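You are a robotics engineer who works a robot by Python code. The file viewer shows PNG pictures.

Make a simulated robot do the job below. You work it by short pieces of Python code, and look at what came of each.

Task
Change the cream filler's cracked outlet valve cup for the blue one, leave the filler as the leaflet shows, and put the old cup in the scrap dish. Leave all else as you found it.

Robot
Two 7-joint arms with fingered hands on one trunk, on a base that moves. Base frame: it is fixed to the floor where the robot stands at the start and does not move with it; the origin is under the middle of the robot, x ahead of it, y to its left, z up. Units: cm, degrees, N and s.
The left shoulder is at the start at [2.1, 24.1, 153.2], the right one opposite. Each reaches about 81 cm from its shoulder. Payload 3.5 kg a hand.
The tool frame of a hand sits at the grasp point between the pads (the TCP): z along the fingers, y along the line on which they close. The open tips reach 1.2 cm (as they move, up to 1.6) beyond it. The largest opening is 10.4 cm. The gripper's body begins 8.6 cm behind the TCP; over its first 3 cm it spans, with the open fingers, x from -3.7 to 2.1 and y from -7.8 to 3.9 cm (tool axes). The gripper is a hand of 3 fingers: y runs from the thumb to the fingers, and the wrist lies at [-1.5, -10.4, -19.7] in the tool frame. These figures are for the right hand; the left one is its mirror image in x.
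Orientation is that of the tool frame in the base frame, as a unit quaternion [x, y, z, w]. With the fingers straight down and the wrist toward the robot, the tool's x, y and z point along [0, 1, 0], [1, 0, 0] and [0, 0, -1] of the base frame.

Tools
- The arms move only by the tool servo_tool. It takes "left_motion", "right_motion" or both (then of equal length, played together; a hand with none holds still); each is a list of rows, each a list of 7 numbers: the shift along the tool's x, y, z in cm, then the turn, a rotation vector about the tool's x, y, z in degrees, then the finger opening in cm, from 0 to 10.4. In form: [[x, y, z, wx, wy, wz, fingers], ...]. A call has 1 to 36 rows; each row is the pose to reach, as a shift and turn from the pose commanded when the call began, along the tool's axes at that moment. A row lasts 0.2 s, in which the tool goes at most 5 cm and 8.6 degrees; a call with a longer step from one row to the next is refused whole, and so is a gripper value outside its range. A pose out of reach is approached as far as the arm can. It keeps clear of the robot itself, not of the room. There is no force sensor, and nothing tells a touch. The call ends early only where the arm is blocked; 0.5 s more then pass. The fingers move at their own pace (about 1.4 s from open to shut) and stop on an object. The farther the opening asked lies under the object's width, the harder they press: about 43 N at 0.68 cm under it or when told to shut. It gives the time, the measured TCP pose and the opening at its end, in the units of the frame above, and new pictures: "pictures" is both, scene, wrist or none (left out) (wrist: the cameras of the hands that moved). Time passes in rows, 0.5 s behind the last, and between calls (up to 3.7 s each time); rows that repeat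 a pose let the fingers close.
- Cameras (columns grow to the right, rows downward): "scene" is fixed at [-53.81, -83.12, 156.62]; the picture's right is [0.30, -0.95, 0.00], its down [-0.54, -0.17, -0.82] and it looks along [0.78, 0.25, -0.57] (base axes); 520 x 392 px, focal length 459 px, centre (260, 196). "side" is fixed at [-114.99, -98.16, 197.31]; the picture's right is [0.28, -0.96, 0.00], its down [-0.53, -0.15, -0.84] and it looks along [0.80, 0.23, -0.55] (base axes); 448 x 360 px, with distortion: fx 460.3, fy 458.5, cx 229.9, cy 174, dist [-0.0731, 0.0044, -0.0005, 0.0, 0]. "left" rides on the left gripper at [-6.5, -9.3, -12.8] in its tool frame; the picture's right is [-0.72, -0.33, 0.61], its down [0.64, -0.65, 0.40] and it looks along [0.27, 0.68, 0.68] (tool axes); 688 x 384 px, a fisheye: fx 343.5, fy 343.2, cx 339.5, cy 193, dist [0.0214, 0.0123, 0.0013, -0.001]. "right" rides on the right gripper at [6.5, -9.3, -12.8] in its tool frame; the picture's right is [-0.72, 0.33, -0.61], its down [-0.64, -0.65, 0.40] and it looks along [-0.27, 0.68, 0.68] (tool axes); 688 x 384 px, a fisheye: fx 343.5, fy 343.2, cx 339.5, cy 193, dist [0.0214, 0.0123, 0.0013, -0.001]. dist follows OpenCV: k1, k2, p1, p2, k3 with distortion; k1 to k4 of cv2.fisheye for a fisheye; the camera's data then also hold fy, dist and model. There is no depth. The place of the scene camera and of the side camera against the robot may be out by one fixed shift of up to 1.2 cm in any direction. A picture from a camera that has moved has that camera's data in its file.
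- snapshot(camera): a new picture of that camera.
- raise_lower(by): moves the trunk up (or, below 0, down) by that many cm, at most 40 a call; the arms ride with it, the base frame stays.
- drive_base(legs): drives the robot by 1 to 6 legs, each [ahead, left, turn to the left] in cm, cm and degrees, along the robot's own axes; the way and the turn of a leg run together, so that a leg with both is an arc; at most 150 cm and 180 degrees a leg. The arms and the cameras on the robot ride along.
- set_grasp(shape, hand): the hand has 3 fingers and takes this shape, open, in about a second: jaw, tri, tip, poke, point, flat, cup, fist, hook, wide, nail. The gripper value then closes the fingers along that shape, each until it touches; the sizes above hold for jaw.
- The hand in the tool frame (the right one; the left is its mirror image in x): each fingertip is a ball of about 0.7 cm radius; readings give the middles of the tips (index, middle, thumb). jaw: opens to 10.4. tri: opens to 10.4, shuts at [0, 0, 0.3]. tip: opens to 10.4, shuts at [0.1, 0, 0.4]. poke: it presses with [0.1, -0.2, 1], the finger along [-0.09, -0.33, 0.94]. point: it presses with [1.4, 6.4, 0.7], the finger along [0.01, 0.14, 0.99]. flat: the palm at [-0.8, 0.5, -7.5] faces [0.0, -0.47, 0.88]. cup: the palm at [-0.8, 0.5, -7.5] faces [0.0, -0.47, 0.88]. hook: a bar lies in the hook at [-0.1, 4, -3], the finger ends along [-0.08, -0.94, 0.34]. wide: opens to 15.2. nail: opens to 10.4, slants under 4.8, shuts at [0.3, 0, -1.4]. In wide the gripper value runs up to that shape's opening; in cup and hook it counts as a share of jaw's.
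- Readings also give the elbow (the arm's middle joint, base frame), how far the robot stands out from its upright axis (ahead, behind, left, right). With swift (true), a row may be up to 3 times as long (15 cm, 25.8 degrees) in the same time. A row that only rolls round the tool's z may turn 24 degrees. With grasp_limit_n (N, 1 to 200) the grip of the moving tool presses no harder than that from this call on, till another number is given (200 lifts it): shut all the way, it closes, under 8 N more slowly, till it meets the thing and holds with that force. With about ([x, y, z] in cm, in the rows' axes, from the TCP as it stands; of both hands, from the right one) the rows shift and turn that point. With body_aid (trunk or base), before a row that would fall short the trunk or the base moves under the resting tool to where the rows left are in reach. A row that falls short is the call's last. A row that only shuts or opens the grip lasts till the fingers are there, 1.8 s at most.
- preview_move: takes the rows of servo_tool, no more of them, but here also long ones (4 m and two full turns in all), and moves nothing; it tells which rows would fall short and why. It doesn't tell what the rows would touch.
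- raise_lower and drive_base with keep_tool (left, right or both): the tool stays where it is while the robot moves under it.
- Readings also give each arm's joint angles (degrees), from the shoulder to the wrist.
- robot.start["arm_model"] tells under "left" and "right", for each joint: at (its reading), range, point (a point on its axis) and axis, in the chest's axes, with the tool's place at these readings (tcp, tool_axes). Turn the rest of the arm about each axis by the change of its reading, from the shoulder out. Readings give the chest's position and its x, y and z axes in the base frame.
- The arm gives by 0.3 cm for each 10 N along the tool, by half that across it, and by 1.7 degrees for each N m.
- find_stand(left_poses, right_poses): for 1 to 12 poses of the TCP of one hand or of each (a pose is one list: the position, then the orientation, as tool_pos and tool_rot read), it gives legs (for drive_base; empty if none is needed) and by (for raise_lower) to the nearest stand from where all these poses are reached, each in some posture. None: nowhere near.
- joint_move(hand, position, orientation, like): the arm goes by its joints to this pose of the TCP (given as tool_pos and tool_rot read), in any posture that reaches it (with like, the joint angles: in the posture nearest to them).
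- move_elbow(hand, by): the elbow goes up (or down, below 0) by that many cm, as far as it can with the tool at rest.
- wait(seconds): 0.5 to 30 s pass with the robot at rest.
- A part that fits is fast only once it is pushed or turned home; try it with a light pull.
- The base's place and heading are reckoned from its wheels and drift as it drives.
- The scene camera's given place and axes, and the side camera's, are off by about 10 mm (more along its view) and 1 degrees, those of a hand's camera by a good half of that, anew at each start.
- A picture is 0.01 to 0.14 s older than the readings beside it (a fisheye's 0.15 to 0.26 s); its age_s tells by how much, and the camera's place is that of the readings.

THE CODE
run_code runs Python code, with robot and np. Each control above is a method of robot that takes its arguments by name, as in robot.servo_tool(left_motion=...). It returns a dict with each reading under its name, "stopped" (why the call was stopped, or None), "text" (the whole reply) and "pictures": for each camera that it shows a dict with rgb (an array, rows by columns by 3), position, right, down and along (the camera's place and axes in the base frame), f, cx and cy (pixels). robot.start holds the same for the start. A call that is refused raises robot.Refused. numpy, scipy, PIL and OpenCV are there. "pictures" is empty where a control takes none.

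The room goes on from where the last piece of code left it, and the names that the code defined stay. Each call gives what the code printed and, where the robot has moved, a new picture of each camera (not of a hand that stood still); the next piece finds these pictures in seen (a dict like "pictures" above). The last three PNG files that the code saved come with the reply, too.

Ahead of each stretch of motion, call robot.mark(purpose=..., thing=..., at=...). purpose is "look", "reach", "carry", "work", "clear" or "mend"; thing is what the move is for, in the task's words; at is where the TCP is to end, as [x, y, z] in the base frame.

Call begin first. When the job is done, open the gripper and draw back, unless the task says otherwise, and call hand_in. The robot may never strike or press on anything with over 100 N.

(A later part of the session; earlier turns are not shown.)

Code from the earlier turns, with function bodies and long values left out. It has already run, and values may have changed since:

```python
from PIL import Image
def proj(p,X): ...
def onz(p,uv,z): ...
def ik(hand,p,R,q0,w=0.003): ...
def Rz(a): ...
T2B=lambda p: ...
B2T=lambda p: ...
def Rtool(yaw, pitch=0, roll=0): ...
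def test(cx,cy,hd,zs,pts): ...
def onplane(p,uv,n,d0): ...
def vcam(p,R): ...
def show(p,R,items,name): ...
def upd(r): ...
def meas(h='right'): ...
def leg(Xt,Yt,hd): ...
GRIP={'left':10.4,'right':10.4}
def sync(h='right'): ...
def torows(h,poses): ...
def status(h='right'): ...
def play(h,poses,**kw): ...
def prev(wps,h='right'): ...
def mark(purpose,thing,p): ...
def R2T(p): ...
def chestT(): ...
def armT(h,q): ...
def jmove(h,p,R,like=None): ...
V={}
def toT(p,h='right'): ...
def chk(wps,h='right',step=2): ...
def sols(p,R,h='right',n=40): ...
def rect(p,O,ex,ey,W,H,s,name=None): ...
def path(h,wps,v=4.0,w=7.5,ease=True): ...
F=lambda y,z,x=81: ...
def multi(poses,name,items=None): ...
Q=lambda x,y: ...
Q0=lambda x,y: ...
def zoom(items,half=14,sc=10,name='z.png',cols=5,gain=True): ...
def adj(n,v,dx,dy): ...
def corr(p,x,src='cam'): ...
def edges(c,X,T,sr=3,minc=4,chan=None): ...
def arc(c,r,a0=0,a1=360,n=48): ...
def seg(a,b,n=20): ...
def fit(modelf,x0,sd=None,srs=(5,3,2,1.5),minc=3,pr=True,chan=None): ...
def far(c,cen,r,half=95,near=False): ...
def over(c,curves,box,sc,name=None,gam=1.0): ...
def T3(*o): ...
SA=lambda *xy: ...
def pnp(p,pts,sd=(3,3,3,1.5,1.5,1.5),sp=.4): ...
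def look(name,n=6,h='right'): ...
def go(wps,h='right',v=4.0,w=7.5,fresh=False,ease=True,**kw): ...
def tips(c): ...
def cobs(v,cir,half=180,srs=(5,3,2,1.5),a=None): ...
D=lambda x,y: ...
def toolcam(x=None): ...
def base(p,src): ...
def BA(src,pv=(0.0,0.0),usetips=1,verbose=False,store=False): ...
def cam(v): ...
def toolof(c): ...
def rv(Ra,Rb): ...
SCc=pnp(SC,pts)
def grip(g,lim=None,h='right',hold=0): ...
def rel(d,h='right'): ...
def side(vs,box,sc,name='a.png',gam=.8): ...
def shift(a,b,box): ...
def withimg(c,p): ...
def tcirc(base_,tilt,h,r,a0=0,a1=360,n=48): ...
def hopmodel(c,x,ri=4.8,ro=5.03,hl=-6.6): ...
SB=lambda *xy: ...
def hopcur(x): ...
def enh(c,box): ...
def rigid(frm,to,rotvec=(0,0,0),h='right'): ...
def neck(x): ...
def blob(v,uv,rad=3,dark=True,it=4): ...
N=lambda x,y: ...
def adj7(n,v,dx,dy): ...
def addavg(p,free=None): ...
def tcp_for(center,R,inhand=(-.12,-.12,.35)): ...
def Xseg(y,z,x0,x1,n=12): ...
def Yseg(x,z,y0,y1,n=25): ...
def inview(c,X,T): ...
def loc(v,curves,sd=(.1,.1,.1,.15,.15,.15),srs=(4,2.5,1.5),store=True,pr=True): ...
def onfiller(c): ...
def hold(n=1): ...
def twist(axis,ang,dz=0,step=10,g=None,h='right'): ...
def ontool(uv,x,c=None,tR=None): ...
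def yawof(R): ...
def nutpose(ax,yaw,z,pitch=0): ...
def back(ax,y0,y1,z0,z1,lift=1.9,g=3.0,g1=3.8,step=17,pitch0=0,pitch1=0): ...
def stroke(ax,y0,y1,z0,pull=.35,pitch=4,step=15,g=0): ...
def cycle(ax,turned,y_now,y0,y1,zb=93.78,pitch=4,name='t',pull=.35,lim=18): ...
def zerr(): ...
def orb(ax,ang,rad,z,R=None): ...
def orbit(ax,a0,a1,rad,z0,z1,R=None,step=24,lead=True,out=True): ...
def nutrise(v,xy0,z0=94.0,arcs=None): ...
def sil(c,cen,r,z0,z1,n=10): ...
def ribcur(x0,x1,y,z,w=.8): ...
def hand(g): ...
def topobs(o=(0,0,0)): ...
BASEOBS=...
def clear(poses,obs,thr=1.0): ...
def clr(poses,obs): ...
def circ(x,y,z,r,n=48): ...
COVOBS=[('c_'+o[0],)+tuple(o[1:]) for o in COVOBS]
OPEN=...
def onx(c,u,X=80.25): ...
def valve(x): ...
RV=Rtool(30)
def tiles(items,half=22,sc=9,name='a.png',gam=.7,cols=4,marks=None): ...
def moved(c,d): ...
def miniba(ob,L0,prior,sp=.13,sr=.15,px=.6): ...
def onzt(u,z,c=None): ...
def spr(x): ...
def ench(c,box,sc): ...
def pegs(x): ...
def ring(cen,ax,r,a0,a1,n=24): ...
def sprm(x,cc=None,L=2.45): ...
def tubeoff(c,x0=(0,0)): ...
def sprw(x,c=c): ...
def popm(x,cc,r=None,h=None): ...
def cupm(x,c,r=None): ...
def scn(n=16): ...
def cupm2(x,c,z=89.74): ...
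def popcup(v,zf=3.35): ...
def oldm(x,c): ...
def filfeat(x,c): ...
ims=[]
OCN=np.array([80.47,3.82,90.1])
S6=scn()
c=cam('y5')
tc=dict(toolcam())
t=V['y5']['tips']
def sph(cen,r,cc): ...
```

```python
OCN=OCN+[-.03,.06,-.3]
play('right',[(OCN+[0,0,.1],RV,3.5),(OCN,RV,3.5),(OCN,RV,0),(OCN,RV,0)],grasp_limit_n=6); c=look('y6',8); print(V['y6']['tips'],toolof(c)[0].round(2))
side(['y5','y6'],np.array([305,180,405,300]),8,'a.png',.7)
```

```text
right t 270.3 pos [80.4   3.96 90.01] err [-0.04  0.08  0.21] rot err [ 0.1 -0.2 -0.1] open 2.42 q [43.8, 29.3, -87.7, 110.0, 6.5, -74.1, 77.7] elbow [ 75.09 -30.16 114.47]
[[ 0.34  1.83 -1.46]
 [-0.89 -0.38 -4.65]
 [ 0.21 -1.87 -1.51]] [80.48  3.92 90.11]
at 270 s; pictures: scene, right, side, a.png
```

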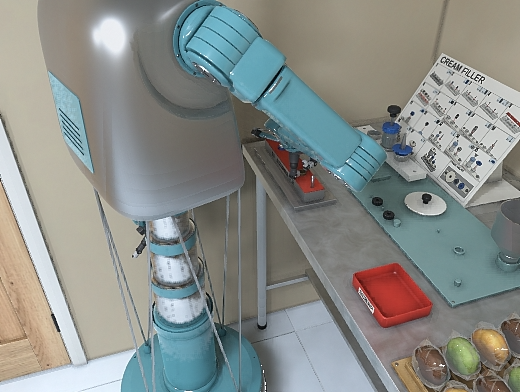

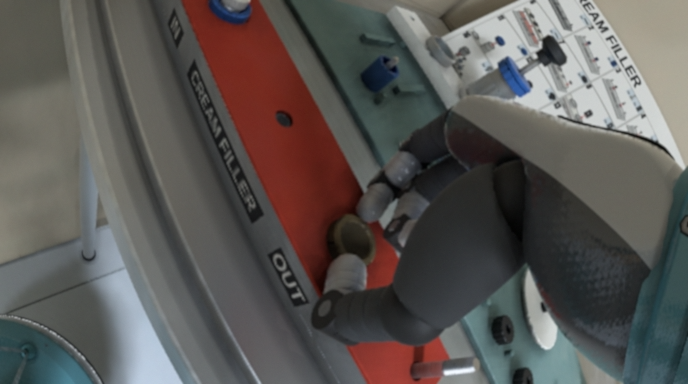

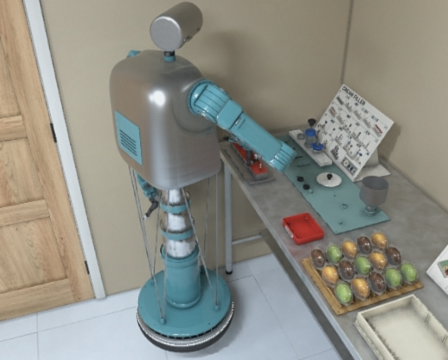

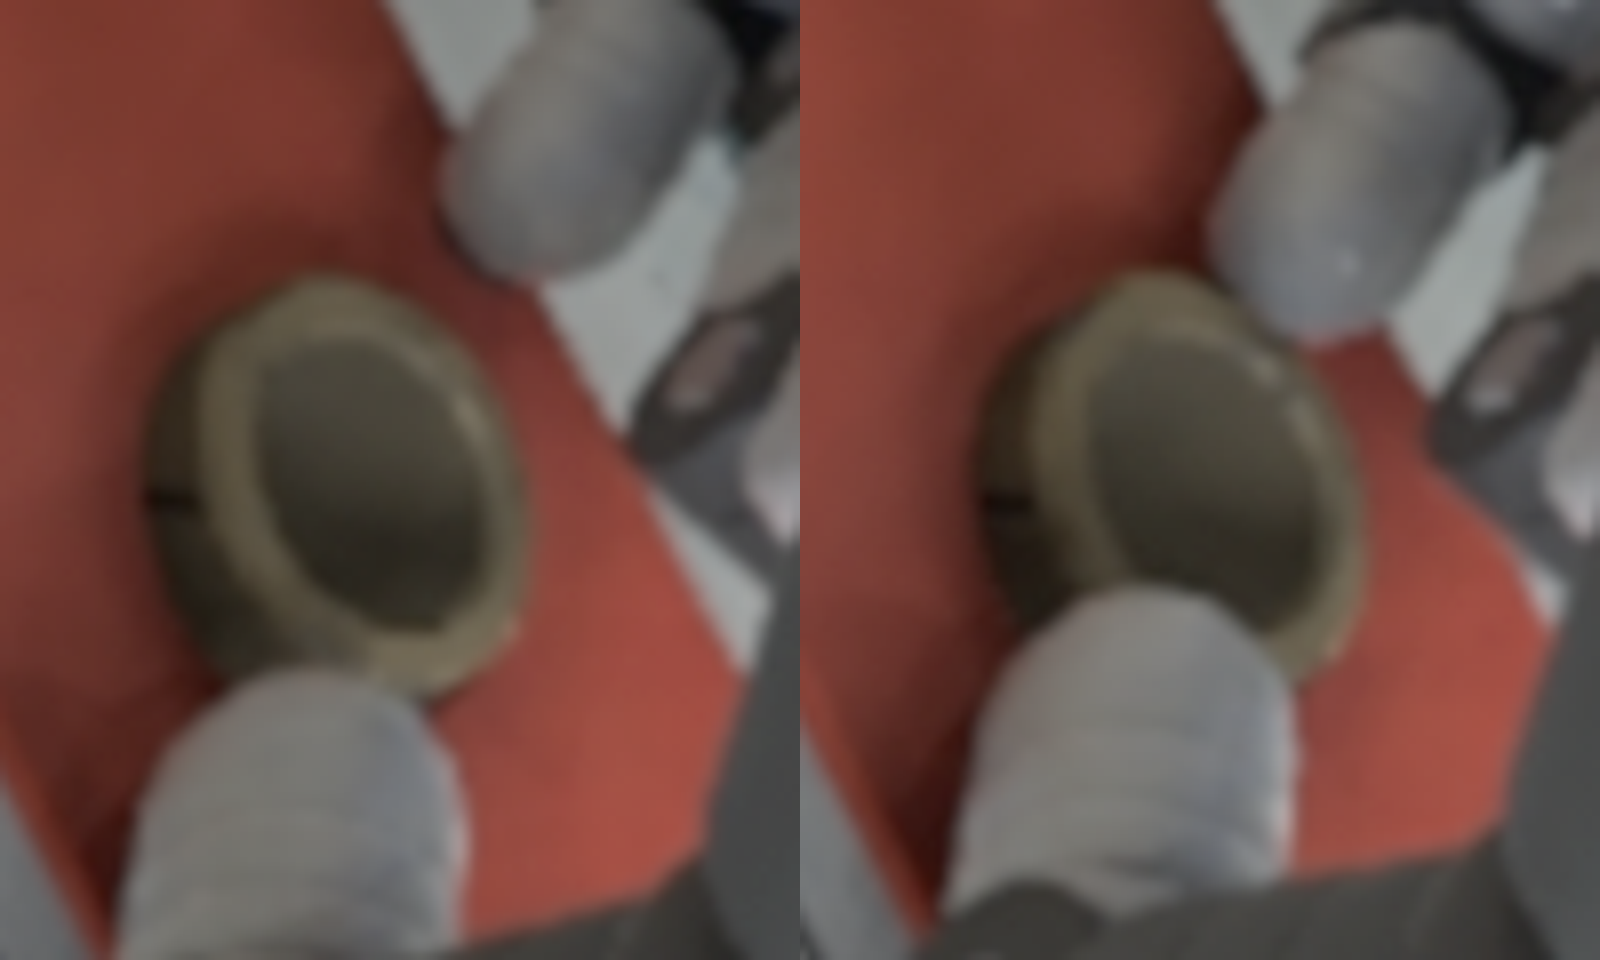

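```python
mark('carry','cracked valve cup',OCN+[0,0,4])
go([(OCN+[0,0,.9],RV,0)],v=.5); c=look('y7',8); print(V['y7']['tips'],toolof(c)[0].round(2))
side(['y6','y7'],np.array([305,180,405,300]),8,'a.png',.7)
```

```text
right t 271.6 pos [80.1   3.93 90.88] err [-0.34  0.05  0.18] rot err [-0.1 -0.1 -0.1] open 1.96 q [44.3, 29.4, -87.1, 111.4, 7.5, -75.5, 77.1] elbow [ 75.14 -30.6  114.61]
[[ 0.27  1.67 -1.39]
 [-0.85 -0.37 -5.74]
 [ 0.33 -1.81 -1.51]] [80.29  3.94 90.97]
at 272 s; pictures: scene, right, side, a.png
```

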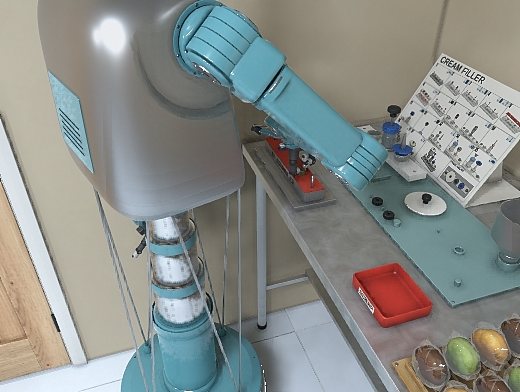

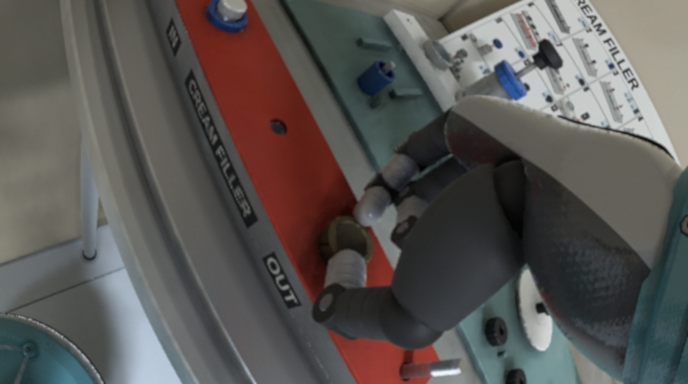

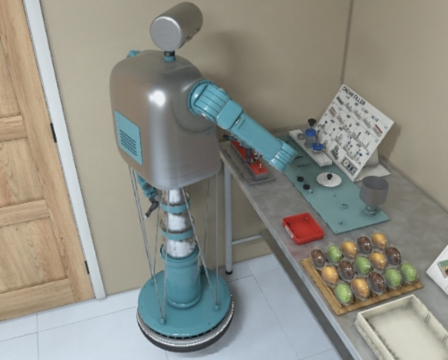

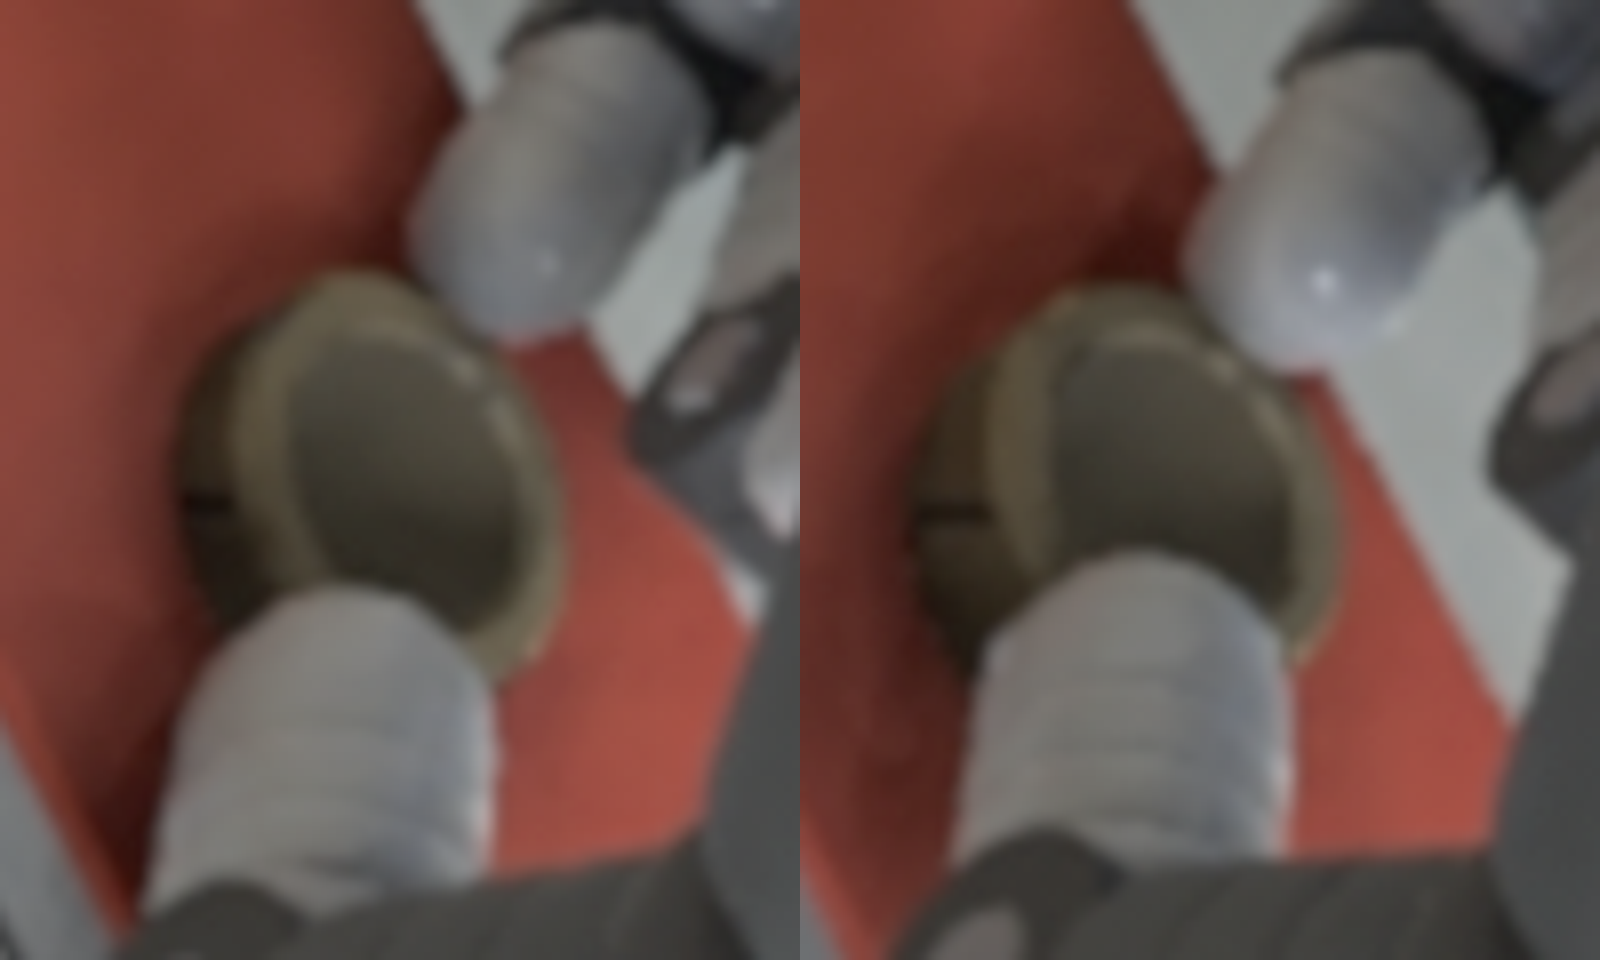

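```python
side(['y5','y6','y7'],np.array([160,0,480,384]),1.7,'a.png',.7)
side(['y6','y7'],np.array([240,200,470,384]),3.5,'b.png',.7)
S7=scn(); Image.fromarray(np.hstack([np.array(Image.fromarray(s).crop((260,125,335,205)).resize((750,800),Image.BICUBIC)) for s in(S6,S7)])).save('c.png')
```

```text
at 272 s; pictures: a.png, b.png, c.png
```

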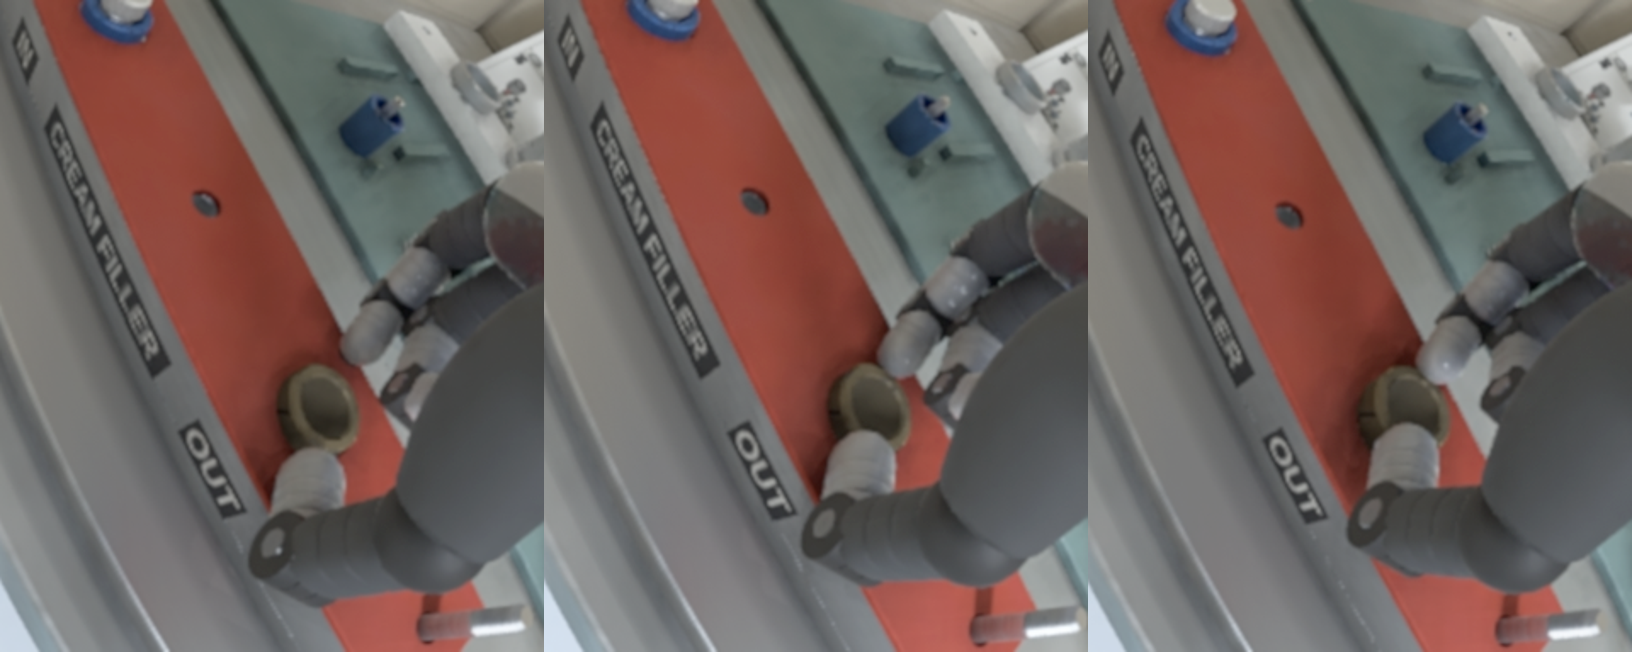

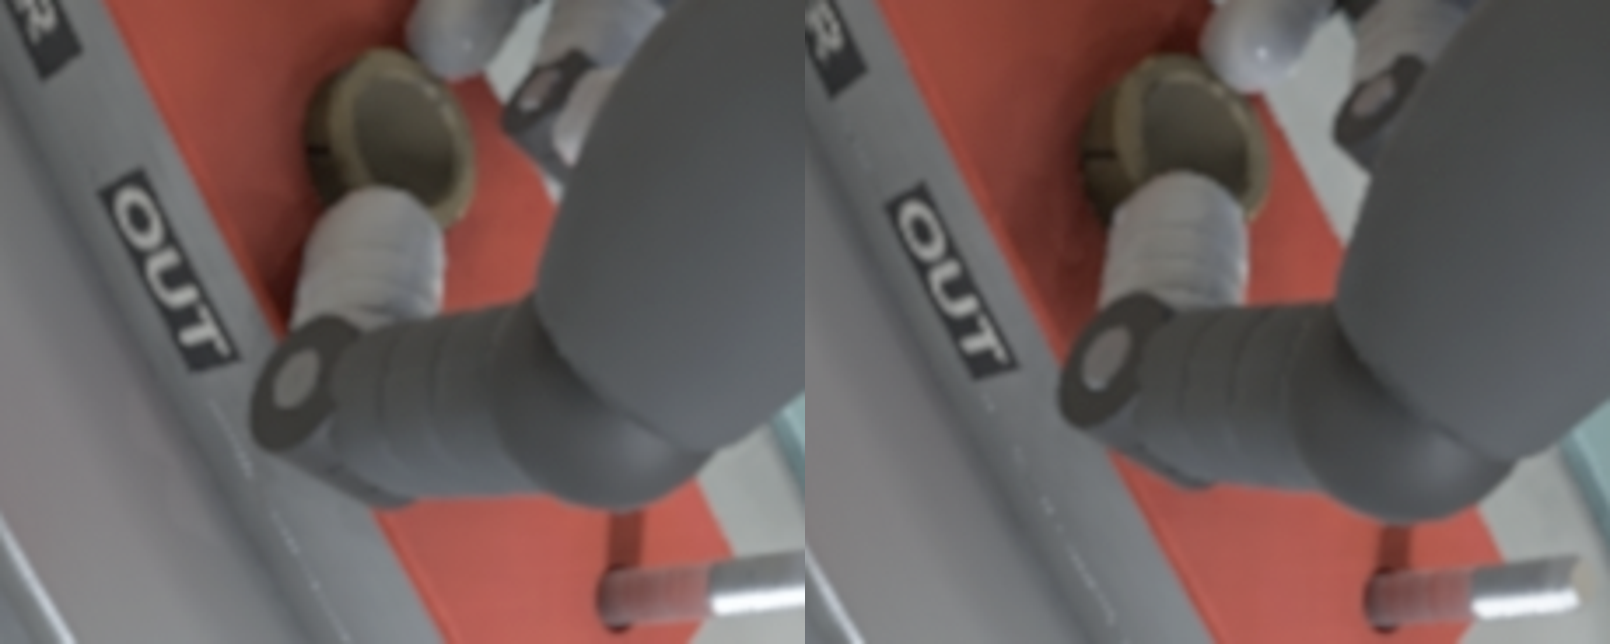

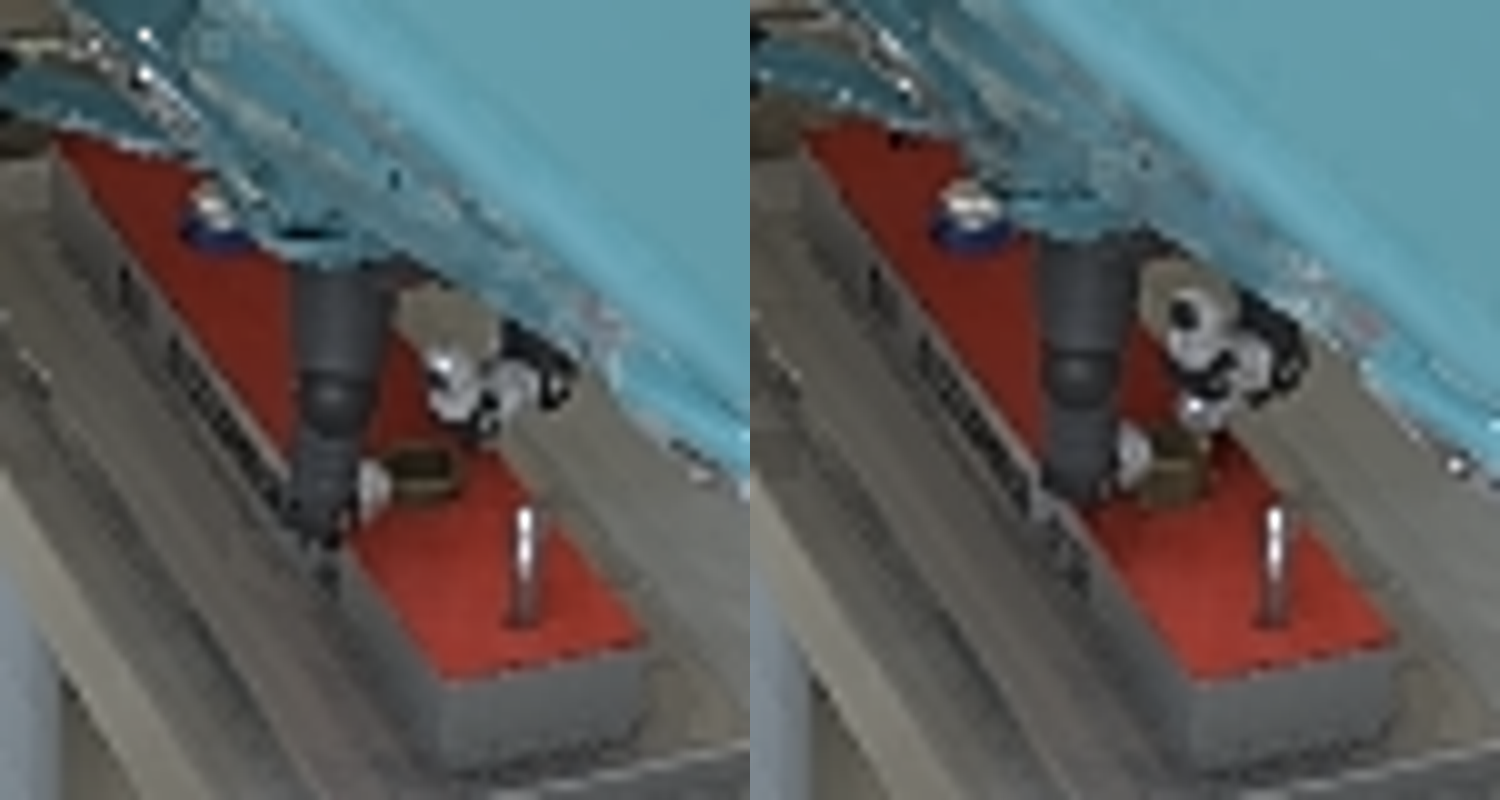

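```python
go([(OCN+[0,0,1.9],RV,0)],v=.5); c=look('y8',8); print(V['y8']['tips'],toolof(c)[0].round(2))
side(['y7','y8'],np.array([295,180,395,300]),8,'a.png',.7)
```

```text
right t 272.9 pos [80.25  3.94 91.97] err [-0.19  0.06  0.27] rot err [-0.1 -0.1 -0.1] open 1.96 q [44.9, 29.7, -86.5, 112.9, 8.4, -76.8, 76.6] elbow [ 75.69 -30.22 115.12]
[[ 0.27  1.67 -1.39]
 [-0.89 -0.26 -5.83]
 [ 0.33 -1.81 -1.51]] [80.33  3.94 91.96]
at 273 s; pictures: scene, right, side, a.png
```

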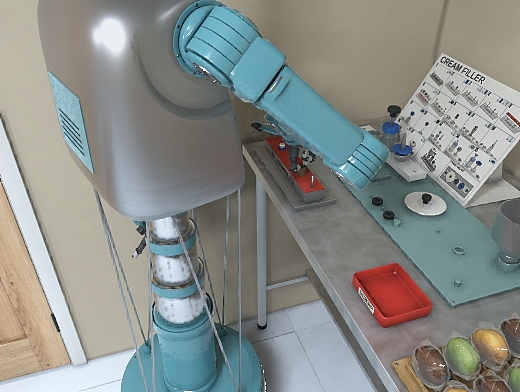

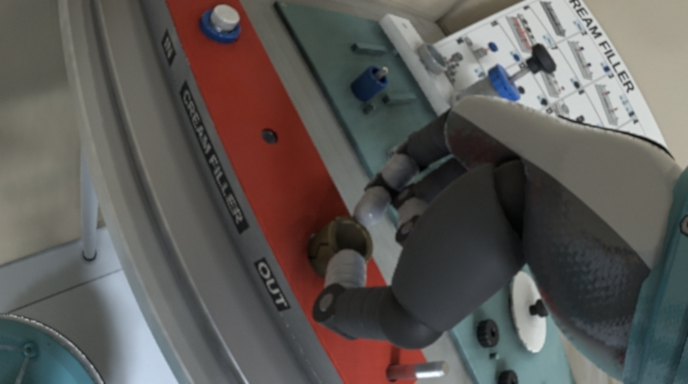

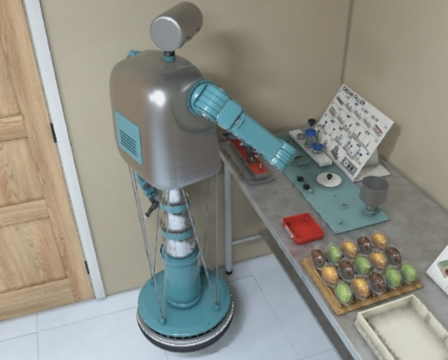

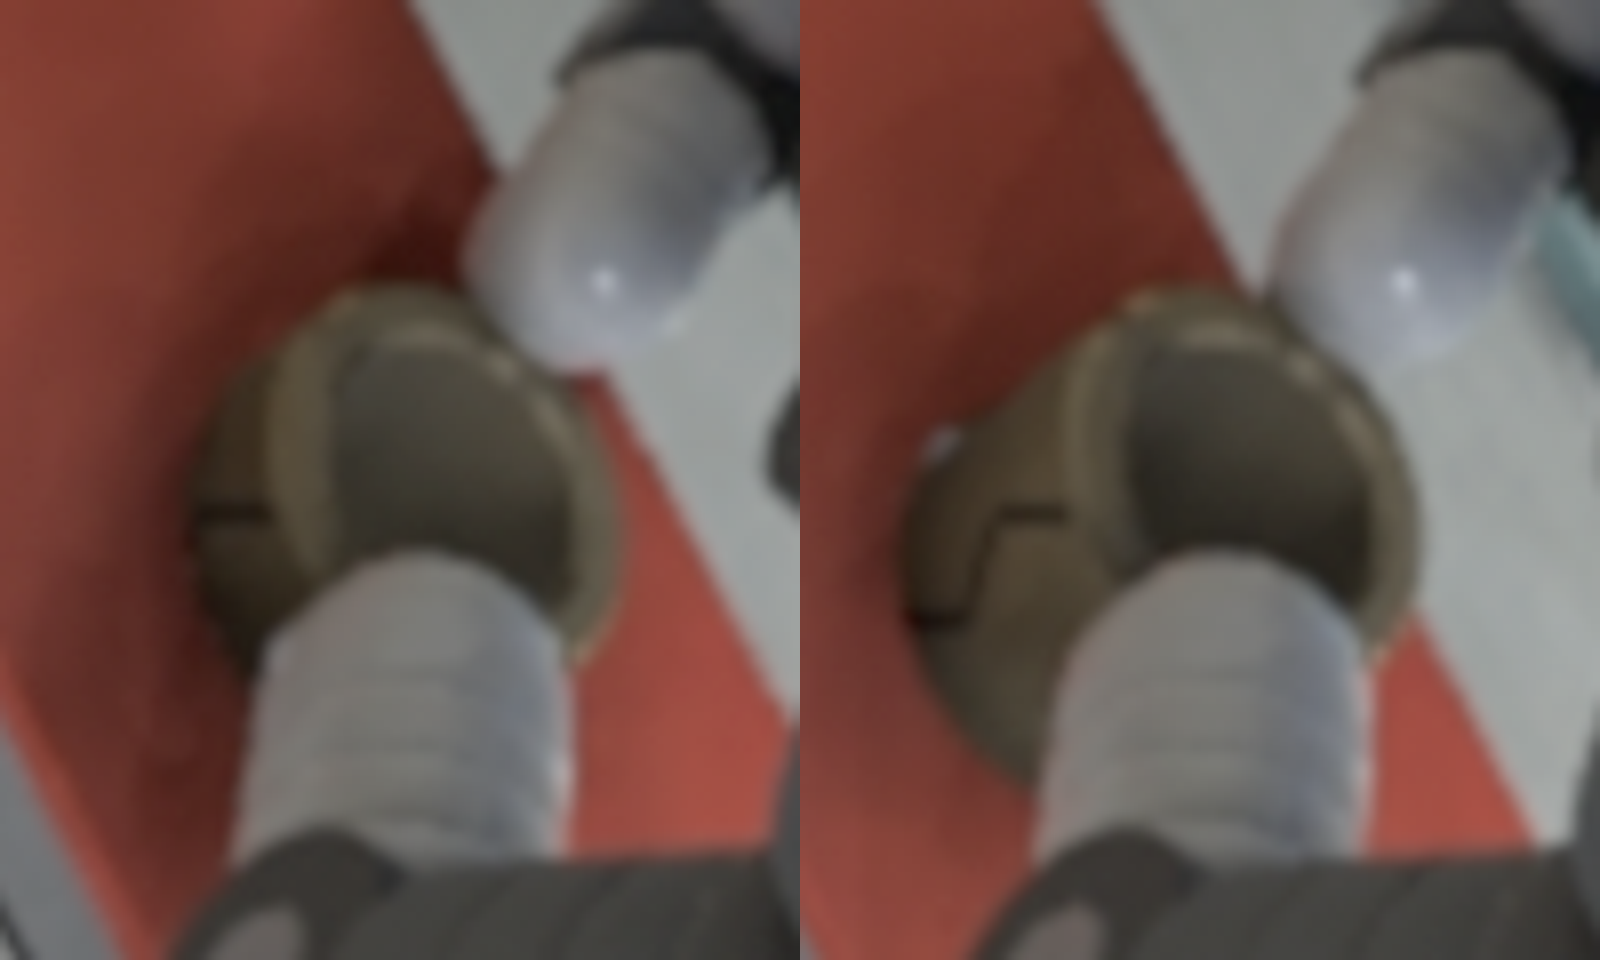

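```python
go([(OCN+[0,0,3.2],RV,0),(OCN+[0,0,5.6],RV,0,1.2)],v=.7); c=look('y9',12); print(V['y9']['tips'],toolof(c)[0].round(2))
Image.fromarray(ench(c,np.array([265,190,395,310]),9)).save('a.png')
# scrap dish from the scene camera
sc=withimg(SCc,{'rgb':scn(8)}); Image.fromarray(sc['rgb']).crop((345,250,440,335)).resize((950,850),Image.BICUBIC).save('b.png')
```

```text
right t 274.4 pos [80.22  3.88 95.46] err [-0.22  0.    0.06] rot err [-0.1 -0.1 -0.1] open 1.95 q [48.1, 30.5, -85.0, 118.5, 12.4, -82.0, 76.0] elbow [ 76.52 -30.33 116.13]
[[ 0.27  1.67 -1.39]
 [-0.89 -0.26 -5.83]
 [ 0.33 -1.81 -1.51]] [80.32  3.86 95.52]
at 274 s; pictures: scene, right, side, a.png, b.png
```

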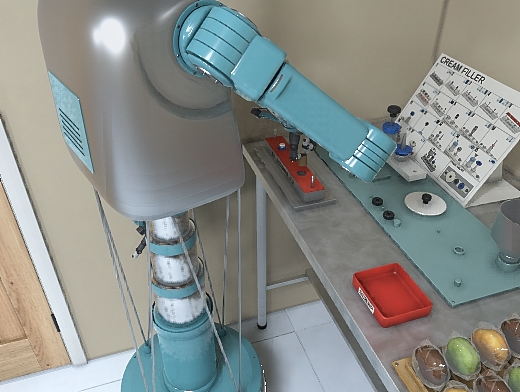

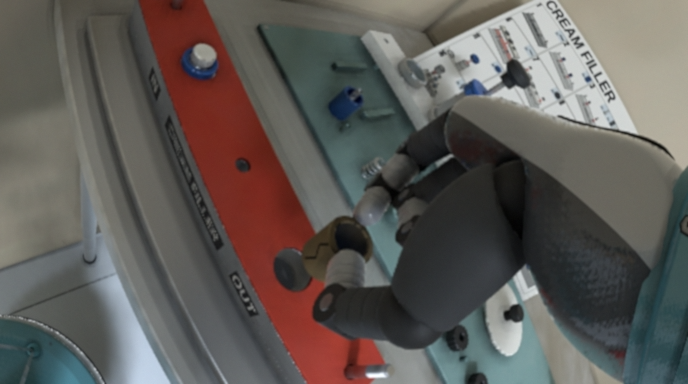

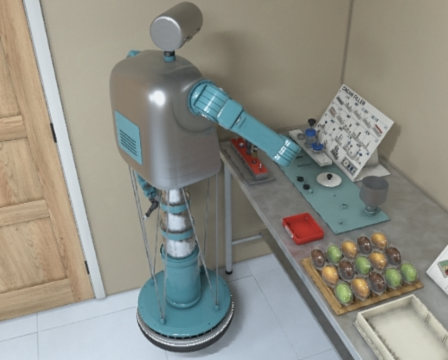

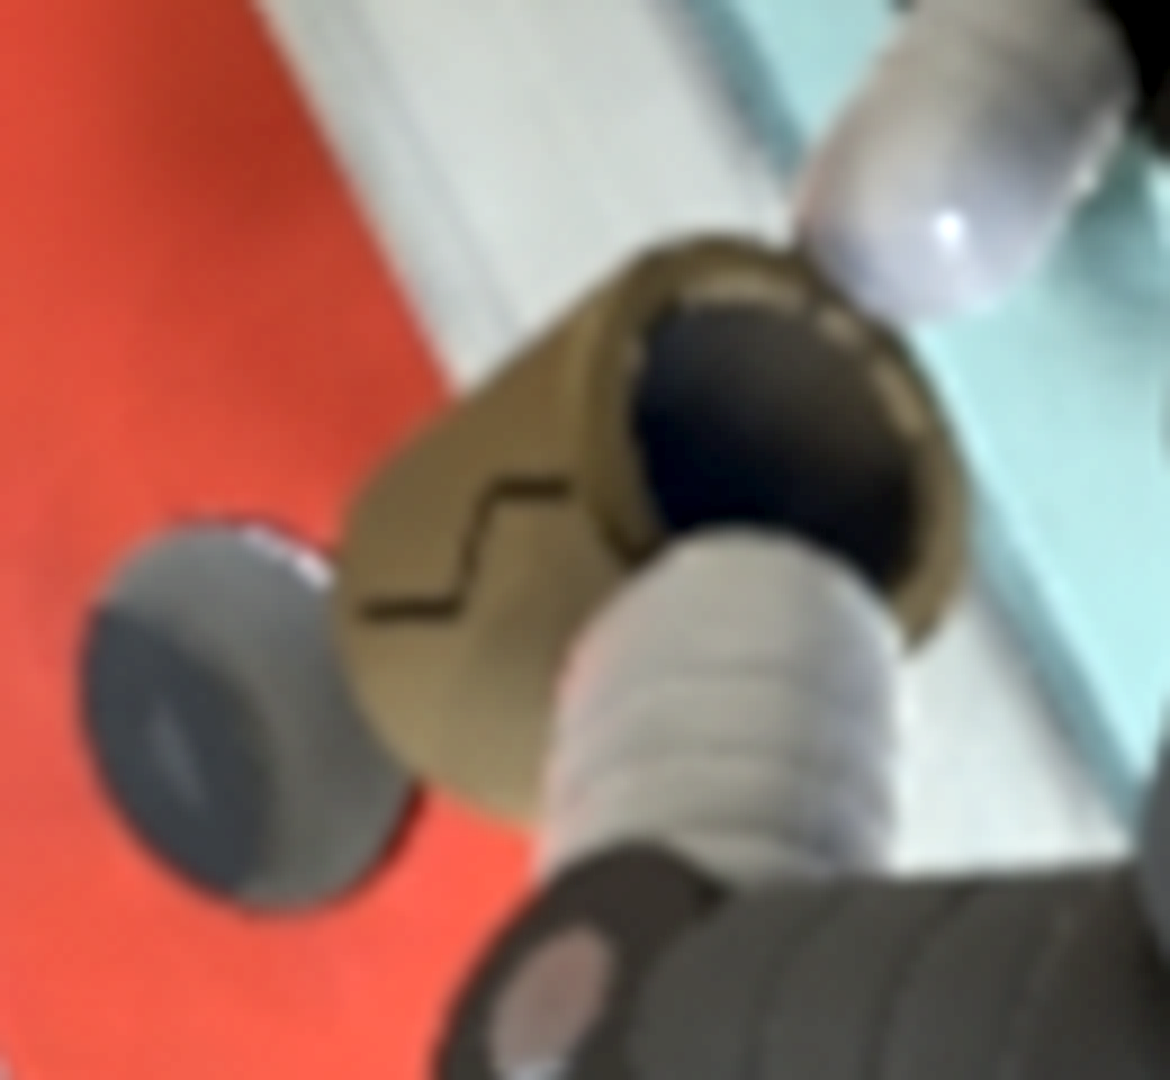

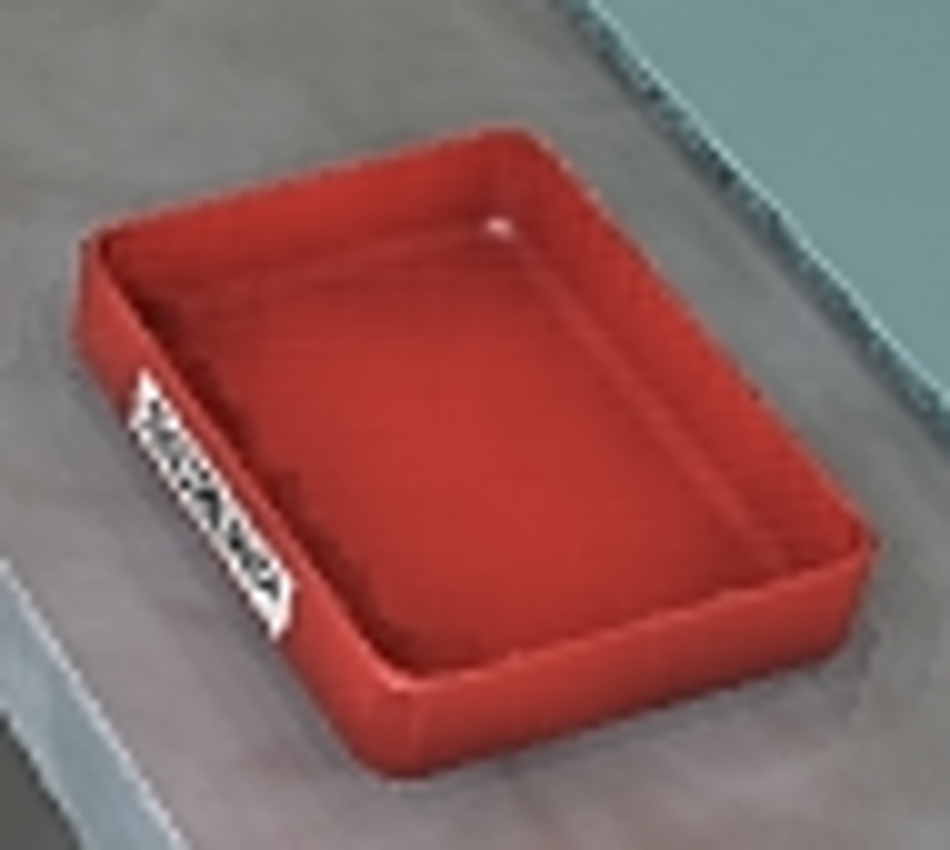

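```python
b=onz(sc,(384,327),86.75); print('base',b)
for z in(89,89.5,90): print(z,[onz(sc,u,z).round(1).tolist() for u in((352.8,273),(396.2,261.3),(433,304),(384,319))])
c=cam('y9'); o=fit(lambda x:filfeat(x,c),[0,0,0],[.2,.2,.2],srs=(3,2,1.5),minc=2); c=moved(c,np.r_[-o,0,0,0])
def borem(x,c): return [(c,*far(c,(x[0],x[1],90.85),x[2],110,True))]
xb=fit(lambda x:borem(x,c),[80.23,4.03,1.35],[.3,.3,.2],srs=(3,2,1.5),minc=2)
xf=fit(lambda x:[(c,*far(c,(xb[0],xb[1],x[0]),1.33,45))],[88.5],[1],srs=(4,3,2),minc=2)
over(c,[borem(xb,c)[0][1],circ(xb[0],xb[1],xf[0],1.33)],np.array([265,235,330,300]),12,'a.png',.7)
RS=Rtool(20); DP=np.array([81.6,-39,88.9])
w=[((84.5,0,96),RV,0),((87,-14,96),Rtool(26),0),((83.5,-34,94.5),RS,0),((81.6,-39,92.5),RS,0),(DP,RS,0,1.5)]
chk(w); prev(w)
```

```text
base [ 76.48 -46.03  86.75]
89 [[76.4, -33.2, 89.0], [86.9, -33.0, 89.0], [87.1, -45.7, 89.0], [76.2, -45.9, 89.0]]
89.5 [[76.1, -33.6, 89.5], [86.6, -33.4, 89.5], [86.7, -46.1, 89.5], [75.9, -46.2, 89.5]]
90 [[75.8, -34.1, 90.0], [86.2, -33.9, 90.0], [86.3, -46.4, 90.0], [75.6, -46.6, 90.0]]
  fit [ 0.043 -0.013  0.177] n 71 of 100 med px 0.39
  fit [80.264  3.98   1.358] n 36 of 36 med px 0.1
  fit [88.846] n 36 of 36 med px 0.42
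0 [82.1  2.3 95.6] e 0.0 q [ 49.  35. -84. 119.  14. -79.  74.] elb [ 77. -32. 117.] wr [ 74.  -4. 115.] cam [ 71.   3. 109.]
2 [85.3 -4.3 96. ] e 0.0 q [ 49.  48. -82. 122.  17. -70.  72.] elb [ 76. -38. 120.] wr [ 77. -11. 116.] cam [ 74.  -3. 109.]
4 [ 86.6 -12.   96. ] e 0.0 q [ 47.  62. -82. 126.  18. -61.  72.] elb [ 73. -44. 124.] wr [ 78. -18. 116.] cam [ 76. -10. 109.]
6 [ 86.  -19.6  95.6] e 0.0 q [ 43.  76. -83. 128.  15. -50.  74.] elb [ 69. -49. 128.] wr [ 77. -25. 115.] cam [ 75. -18. 108.]
8 [ 84.7 -27.2  95. ] e 0.01 q [ 39.  88. -85. 127.   8. -37.  81.] elb [ 66. -52. 132.] wr [ 76. -32. 115.] cam [ 74. -25. 108.]
10 [ 83.2 -34.7  94.2] e 0.02 q [ 39.  97. -92. 122.  -7. -24.  95.] elb [ 63. -53. 136.] wr [ 74. -40. 114.] cam [ 72. -32. 107.]
12 [ 81.6 -39.   91.4] e 0.02 q [  44.   97. -105.  115.  -32.  -19.  117.] elb [ 62. -53. 135.] wr [ 72. -44. 111.] cam [ 71. -36. 104.]
14 [ 81.6 -39.   89.2] e 0.01 q [  44.   93. -108.  111.  -39.  -20.  124.] elb [ 63. -53. 134.] wr [ 72. -44. 109.] cam [ 71. -36. 102.]
16 [ 81.6 -39.   88.9] e 0.0 q [  44.   93. -108.  110.  -40.  -21.  125.] elb [ 63. -53. 134.] wr [ 72. -44. 109.] cam [ 71. -36. 102.]
every row is in reach
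right fingertips at the last pose, as now bent (base frame): [[18.2, -89.3, 90.4], [15.9, -89.2, 94.8], [15.3, -87.3, 90.5]]
at 274 s; pictures: scene, side, a.png
```

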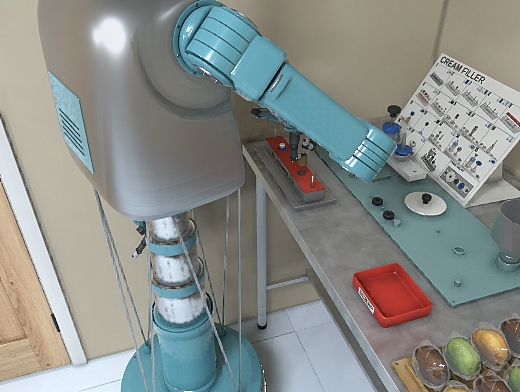

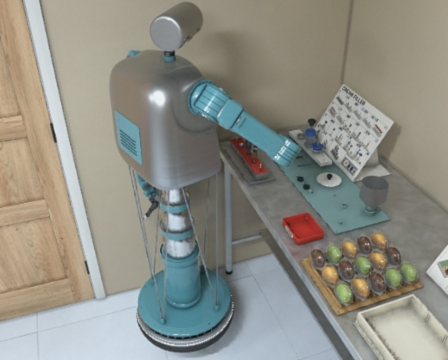

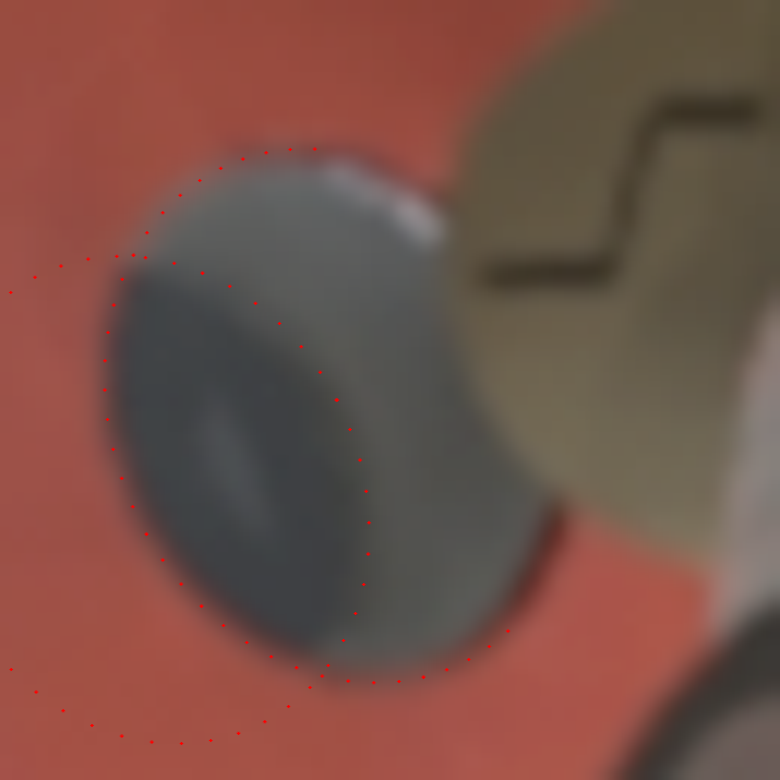

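```python
DP=np.array([82.8,-39,88.85]); mark('carry','cracked valve cup',DP)
w=[((84.5,0,96),RV,0),((87,-14,96),Rtool(26),0),((84.3,-34,94.5),RS,0),((82.8,-39,92),RS,0),(DP+[0,0,.7],RS,0,1.5)]
go(w,v=4); c=look('z1',6); print(V['z1']['tips'],toolof(c)[0].round(2))
S6=scn(6); Image.fromarray(S6).crop((345,240,440,335)).resize((950,950),Image.BICUBIC).save('b.png')
```

```text
right t 277.9 pos [ 82.4  -38.98  89.72] err [-0.4   0.02  0.17] rot err [ 0.   0.  -0.4] open 1.87 q [36.8, 93.2, -98.8, 110.4, -35.1, -19.8, 121.9] elbow [ 63.58 -52.95 134.02]
[[ 0.27  1.67 -1.39]
 [-0.89 -0.26 -5.83]
 [ 0.19 -1.83 -1.42]] [ 82.5  -38.94  89.74]
at 278 s; pictures: scene, right, side, b.png
```

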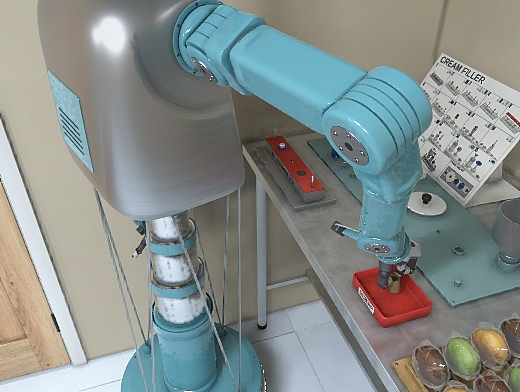

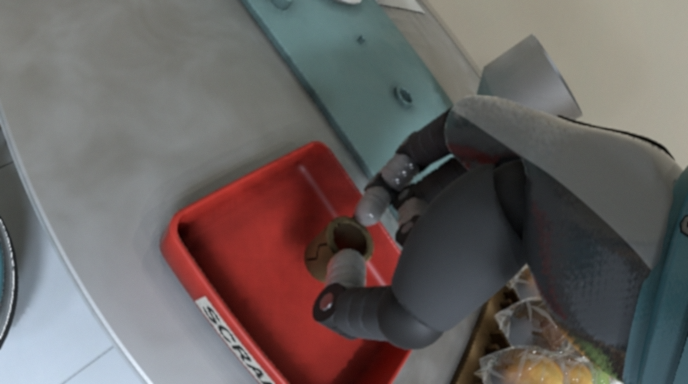

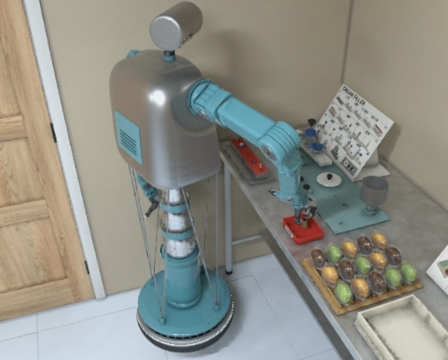

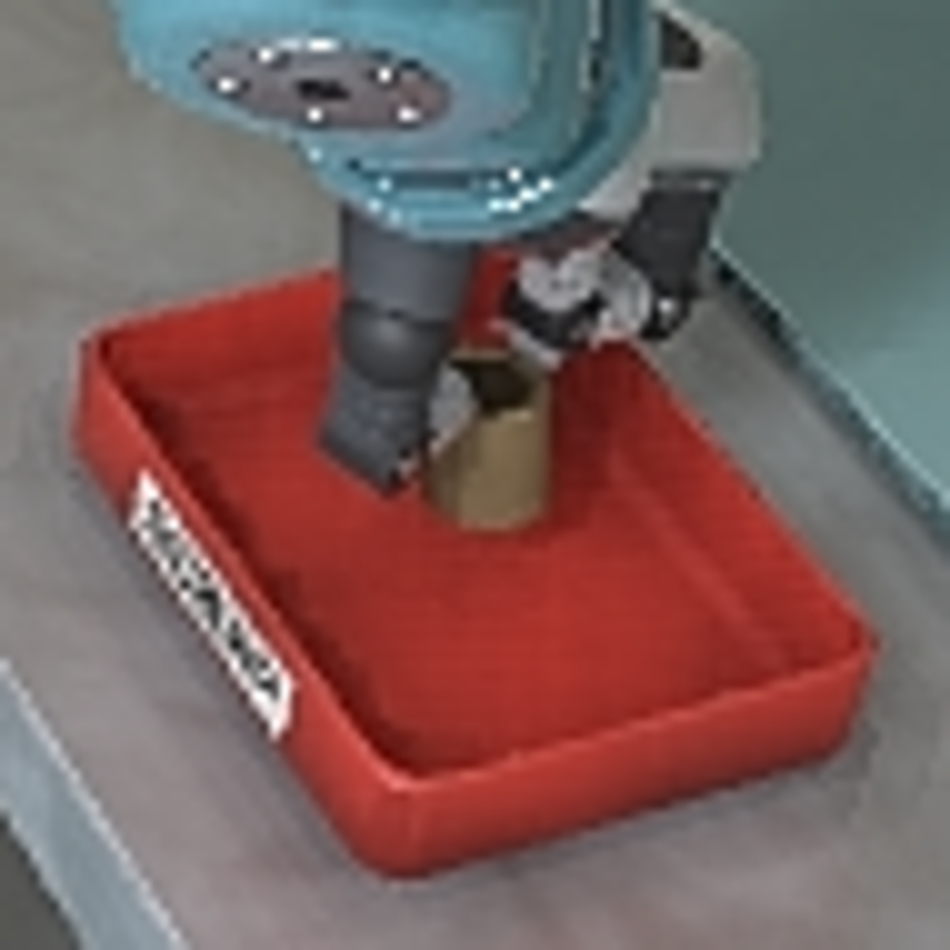

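```python
DP=DP+[0,0,-.22]
go([(DP,RS,0)],v=.5); mark('clear','cracked valve cup',DP+[0,0,5]); grip(3.6); go([(DP+[0,0,2.5],RS,3.8),(DP+[1,2,5.5],RS,4.5)],v=2.5); c=look('z2',4)
mark('reach','blue valve cup',[96.42,15.97,89.95])
r=upd(robot.set_grasp(shape='tri',hand='right')); GRIP['right']=10.4
w=[((89,-18,95.5),Rtool(25),7),((94.5,6,95),RV,4.5),((96.45,15.8,93.8),RV,3.8),((96.48,15.83,92.6),RV,3.8,1.5)]
clear(path('right',w),COVOBS+OPEN+BASEOBS+[('spring',95.5,8.6,87,89.4,.7)],2.)
go(w,v=4.5); c=look('z3',10); print(V['z3']['tips'],toolof(c)[0].round(2))
xc=fit(lambda x:cupm2(x,c),[96.42,15.97,.87,1.25],[.5,.5,.05,.05],srs=(4,3,2,1.5),minc=2)
a=over(c,[m[1] for m in cupm2(xc,c)],np.array([255,195,385,315]),7,None,.7); b=over(cam('z2'),[],np.array([215,195,345,315]),7,None,.7); Image.fromarray(np.hstack([a,b])).save('a.png')
```

```text
right t 279.2 pos [ 82.51 -38.9   88.75] err [-0.29  0.1   0.12] rot err [ 0.   0.  -0.5] open 1.84 q [36.5, 91.5, -99.3, 108.7, -37.1, -20.3, 124.0] elbow [ 64.02 -52.63 133.18]
right t 280.4 pos [ 82.51 -38.91  88.75] err [-0.29  0.09  0.12] rot err [ 0.   0.  -0.4] open 3.5 q [36.5, 91.5, -99.3, 108.7, -37.1, -20.3, 124.0] elbow [ 64.02 -52.63 133.18]
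right t 281.8 pos [ 83.57 -36.92  94.31] err [-0.23  0.08  0.18] rot err [-0.1  0.   0. ] open 4.45 q [38.4, 98.7, -92.4, 119.0, -9.7, -19.6, 97.4] elbow [ 62.41 -53.28 136.32]
clearance {} rows 18
right t 286.5 pos [96.23 15.91 92.75] err [-0.25  0.08  0.15] rot err [ 0.   0.3 -0.2] open 3.72 q [59.5, 4.9, -80.0, 59.8, 28.1, -54.9, 55.8] elbow [ 77.88 -15.76 119.22]
[[ 0.88  2.66  0.39]
 [-0.93  2.52  0.32]
 [-0.04 -2.7   0.29]] [96.33 15.83 92.81]
  fit [96.374 15.917  0.911  1.278] n 87 of 92 med px 0.18
at 286 s; pictures: scene, right, side, a.png
```

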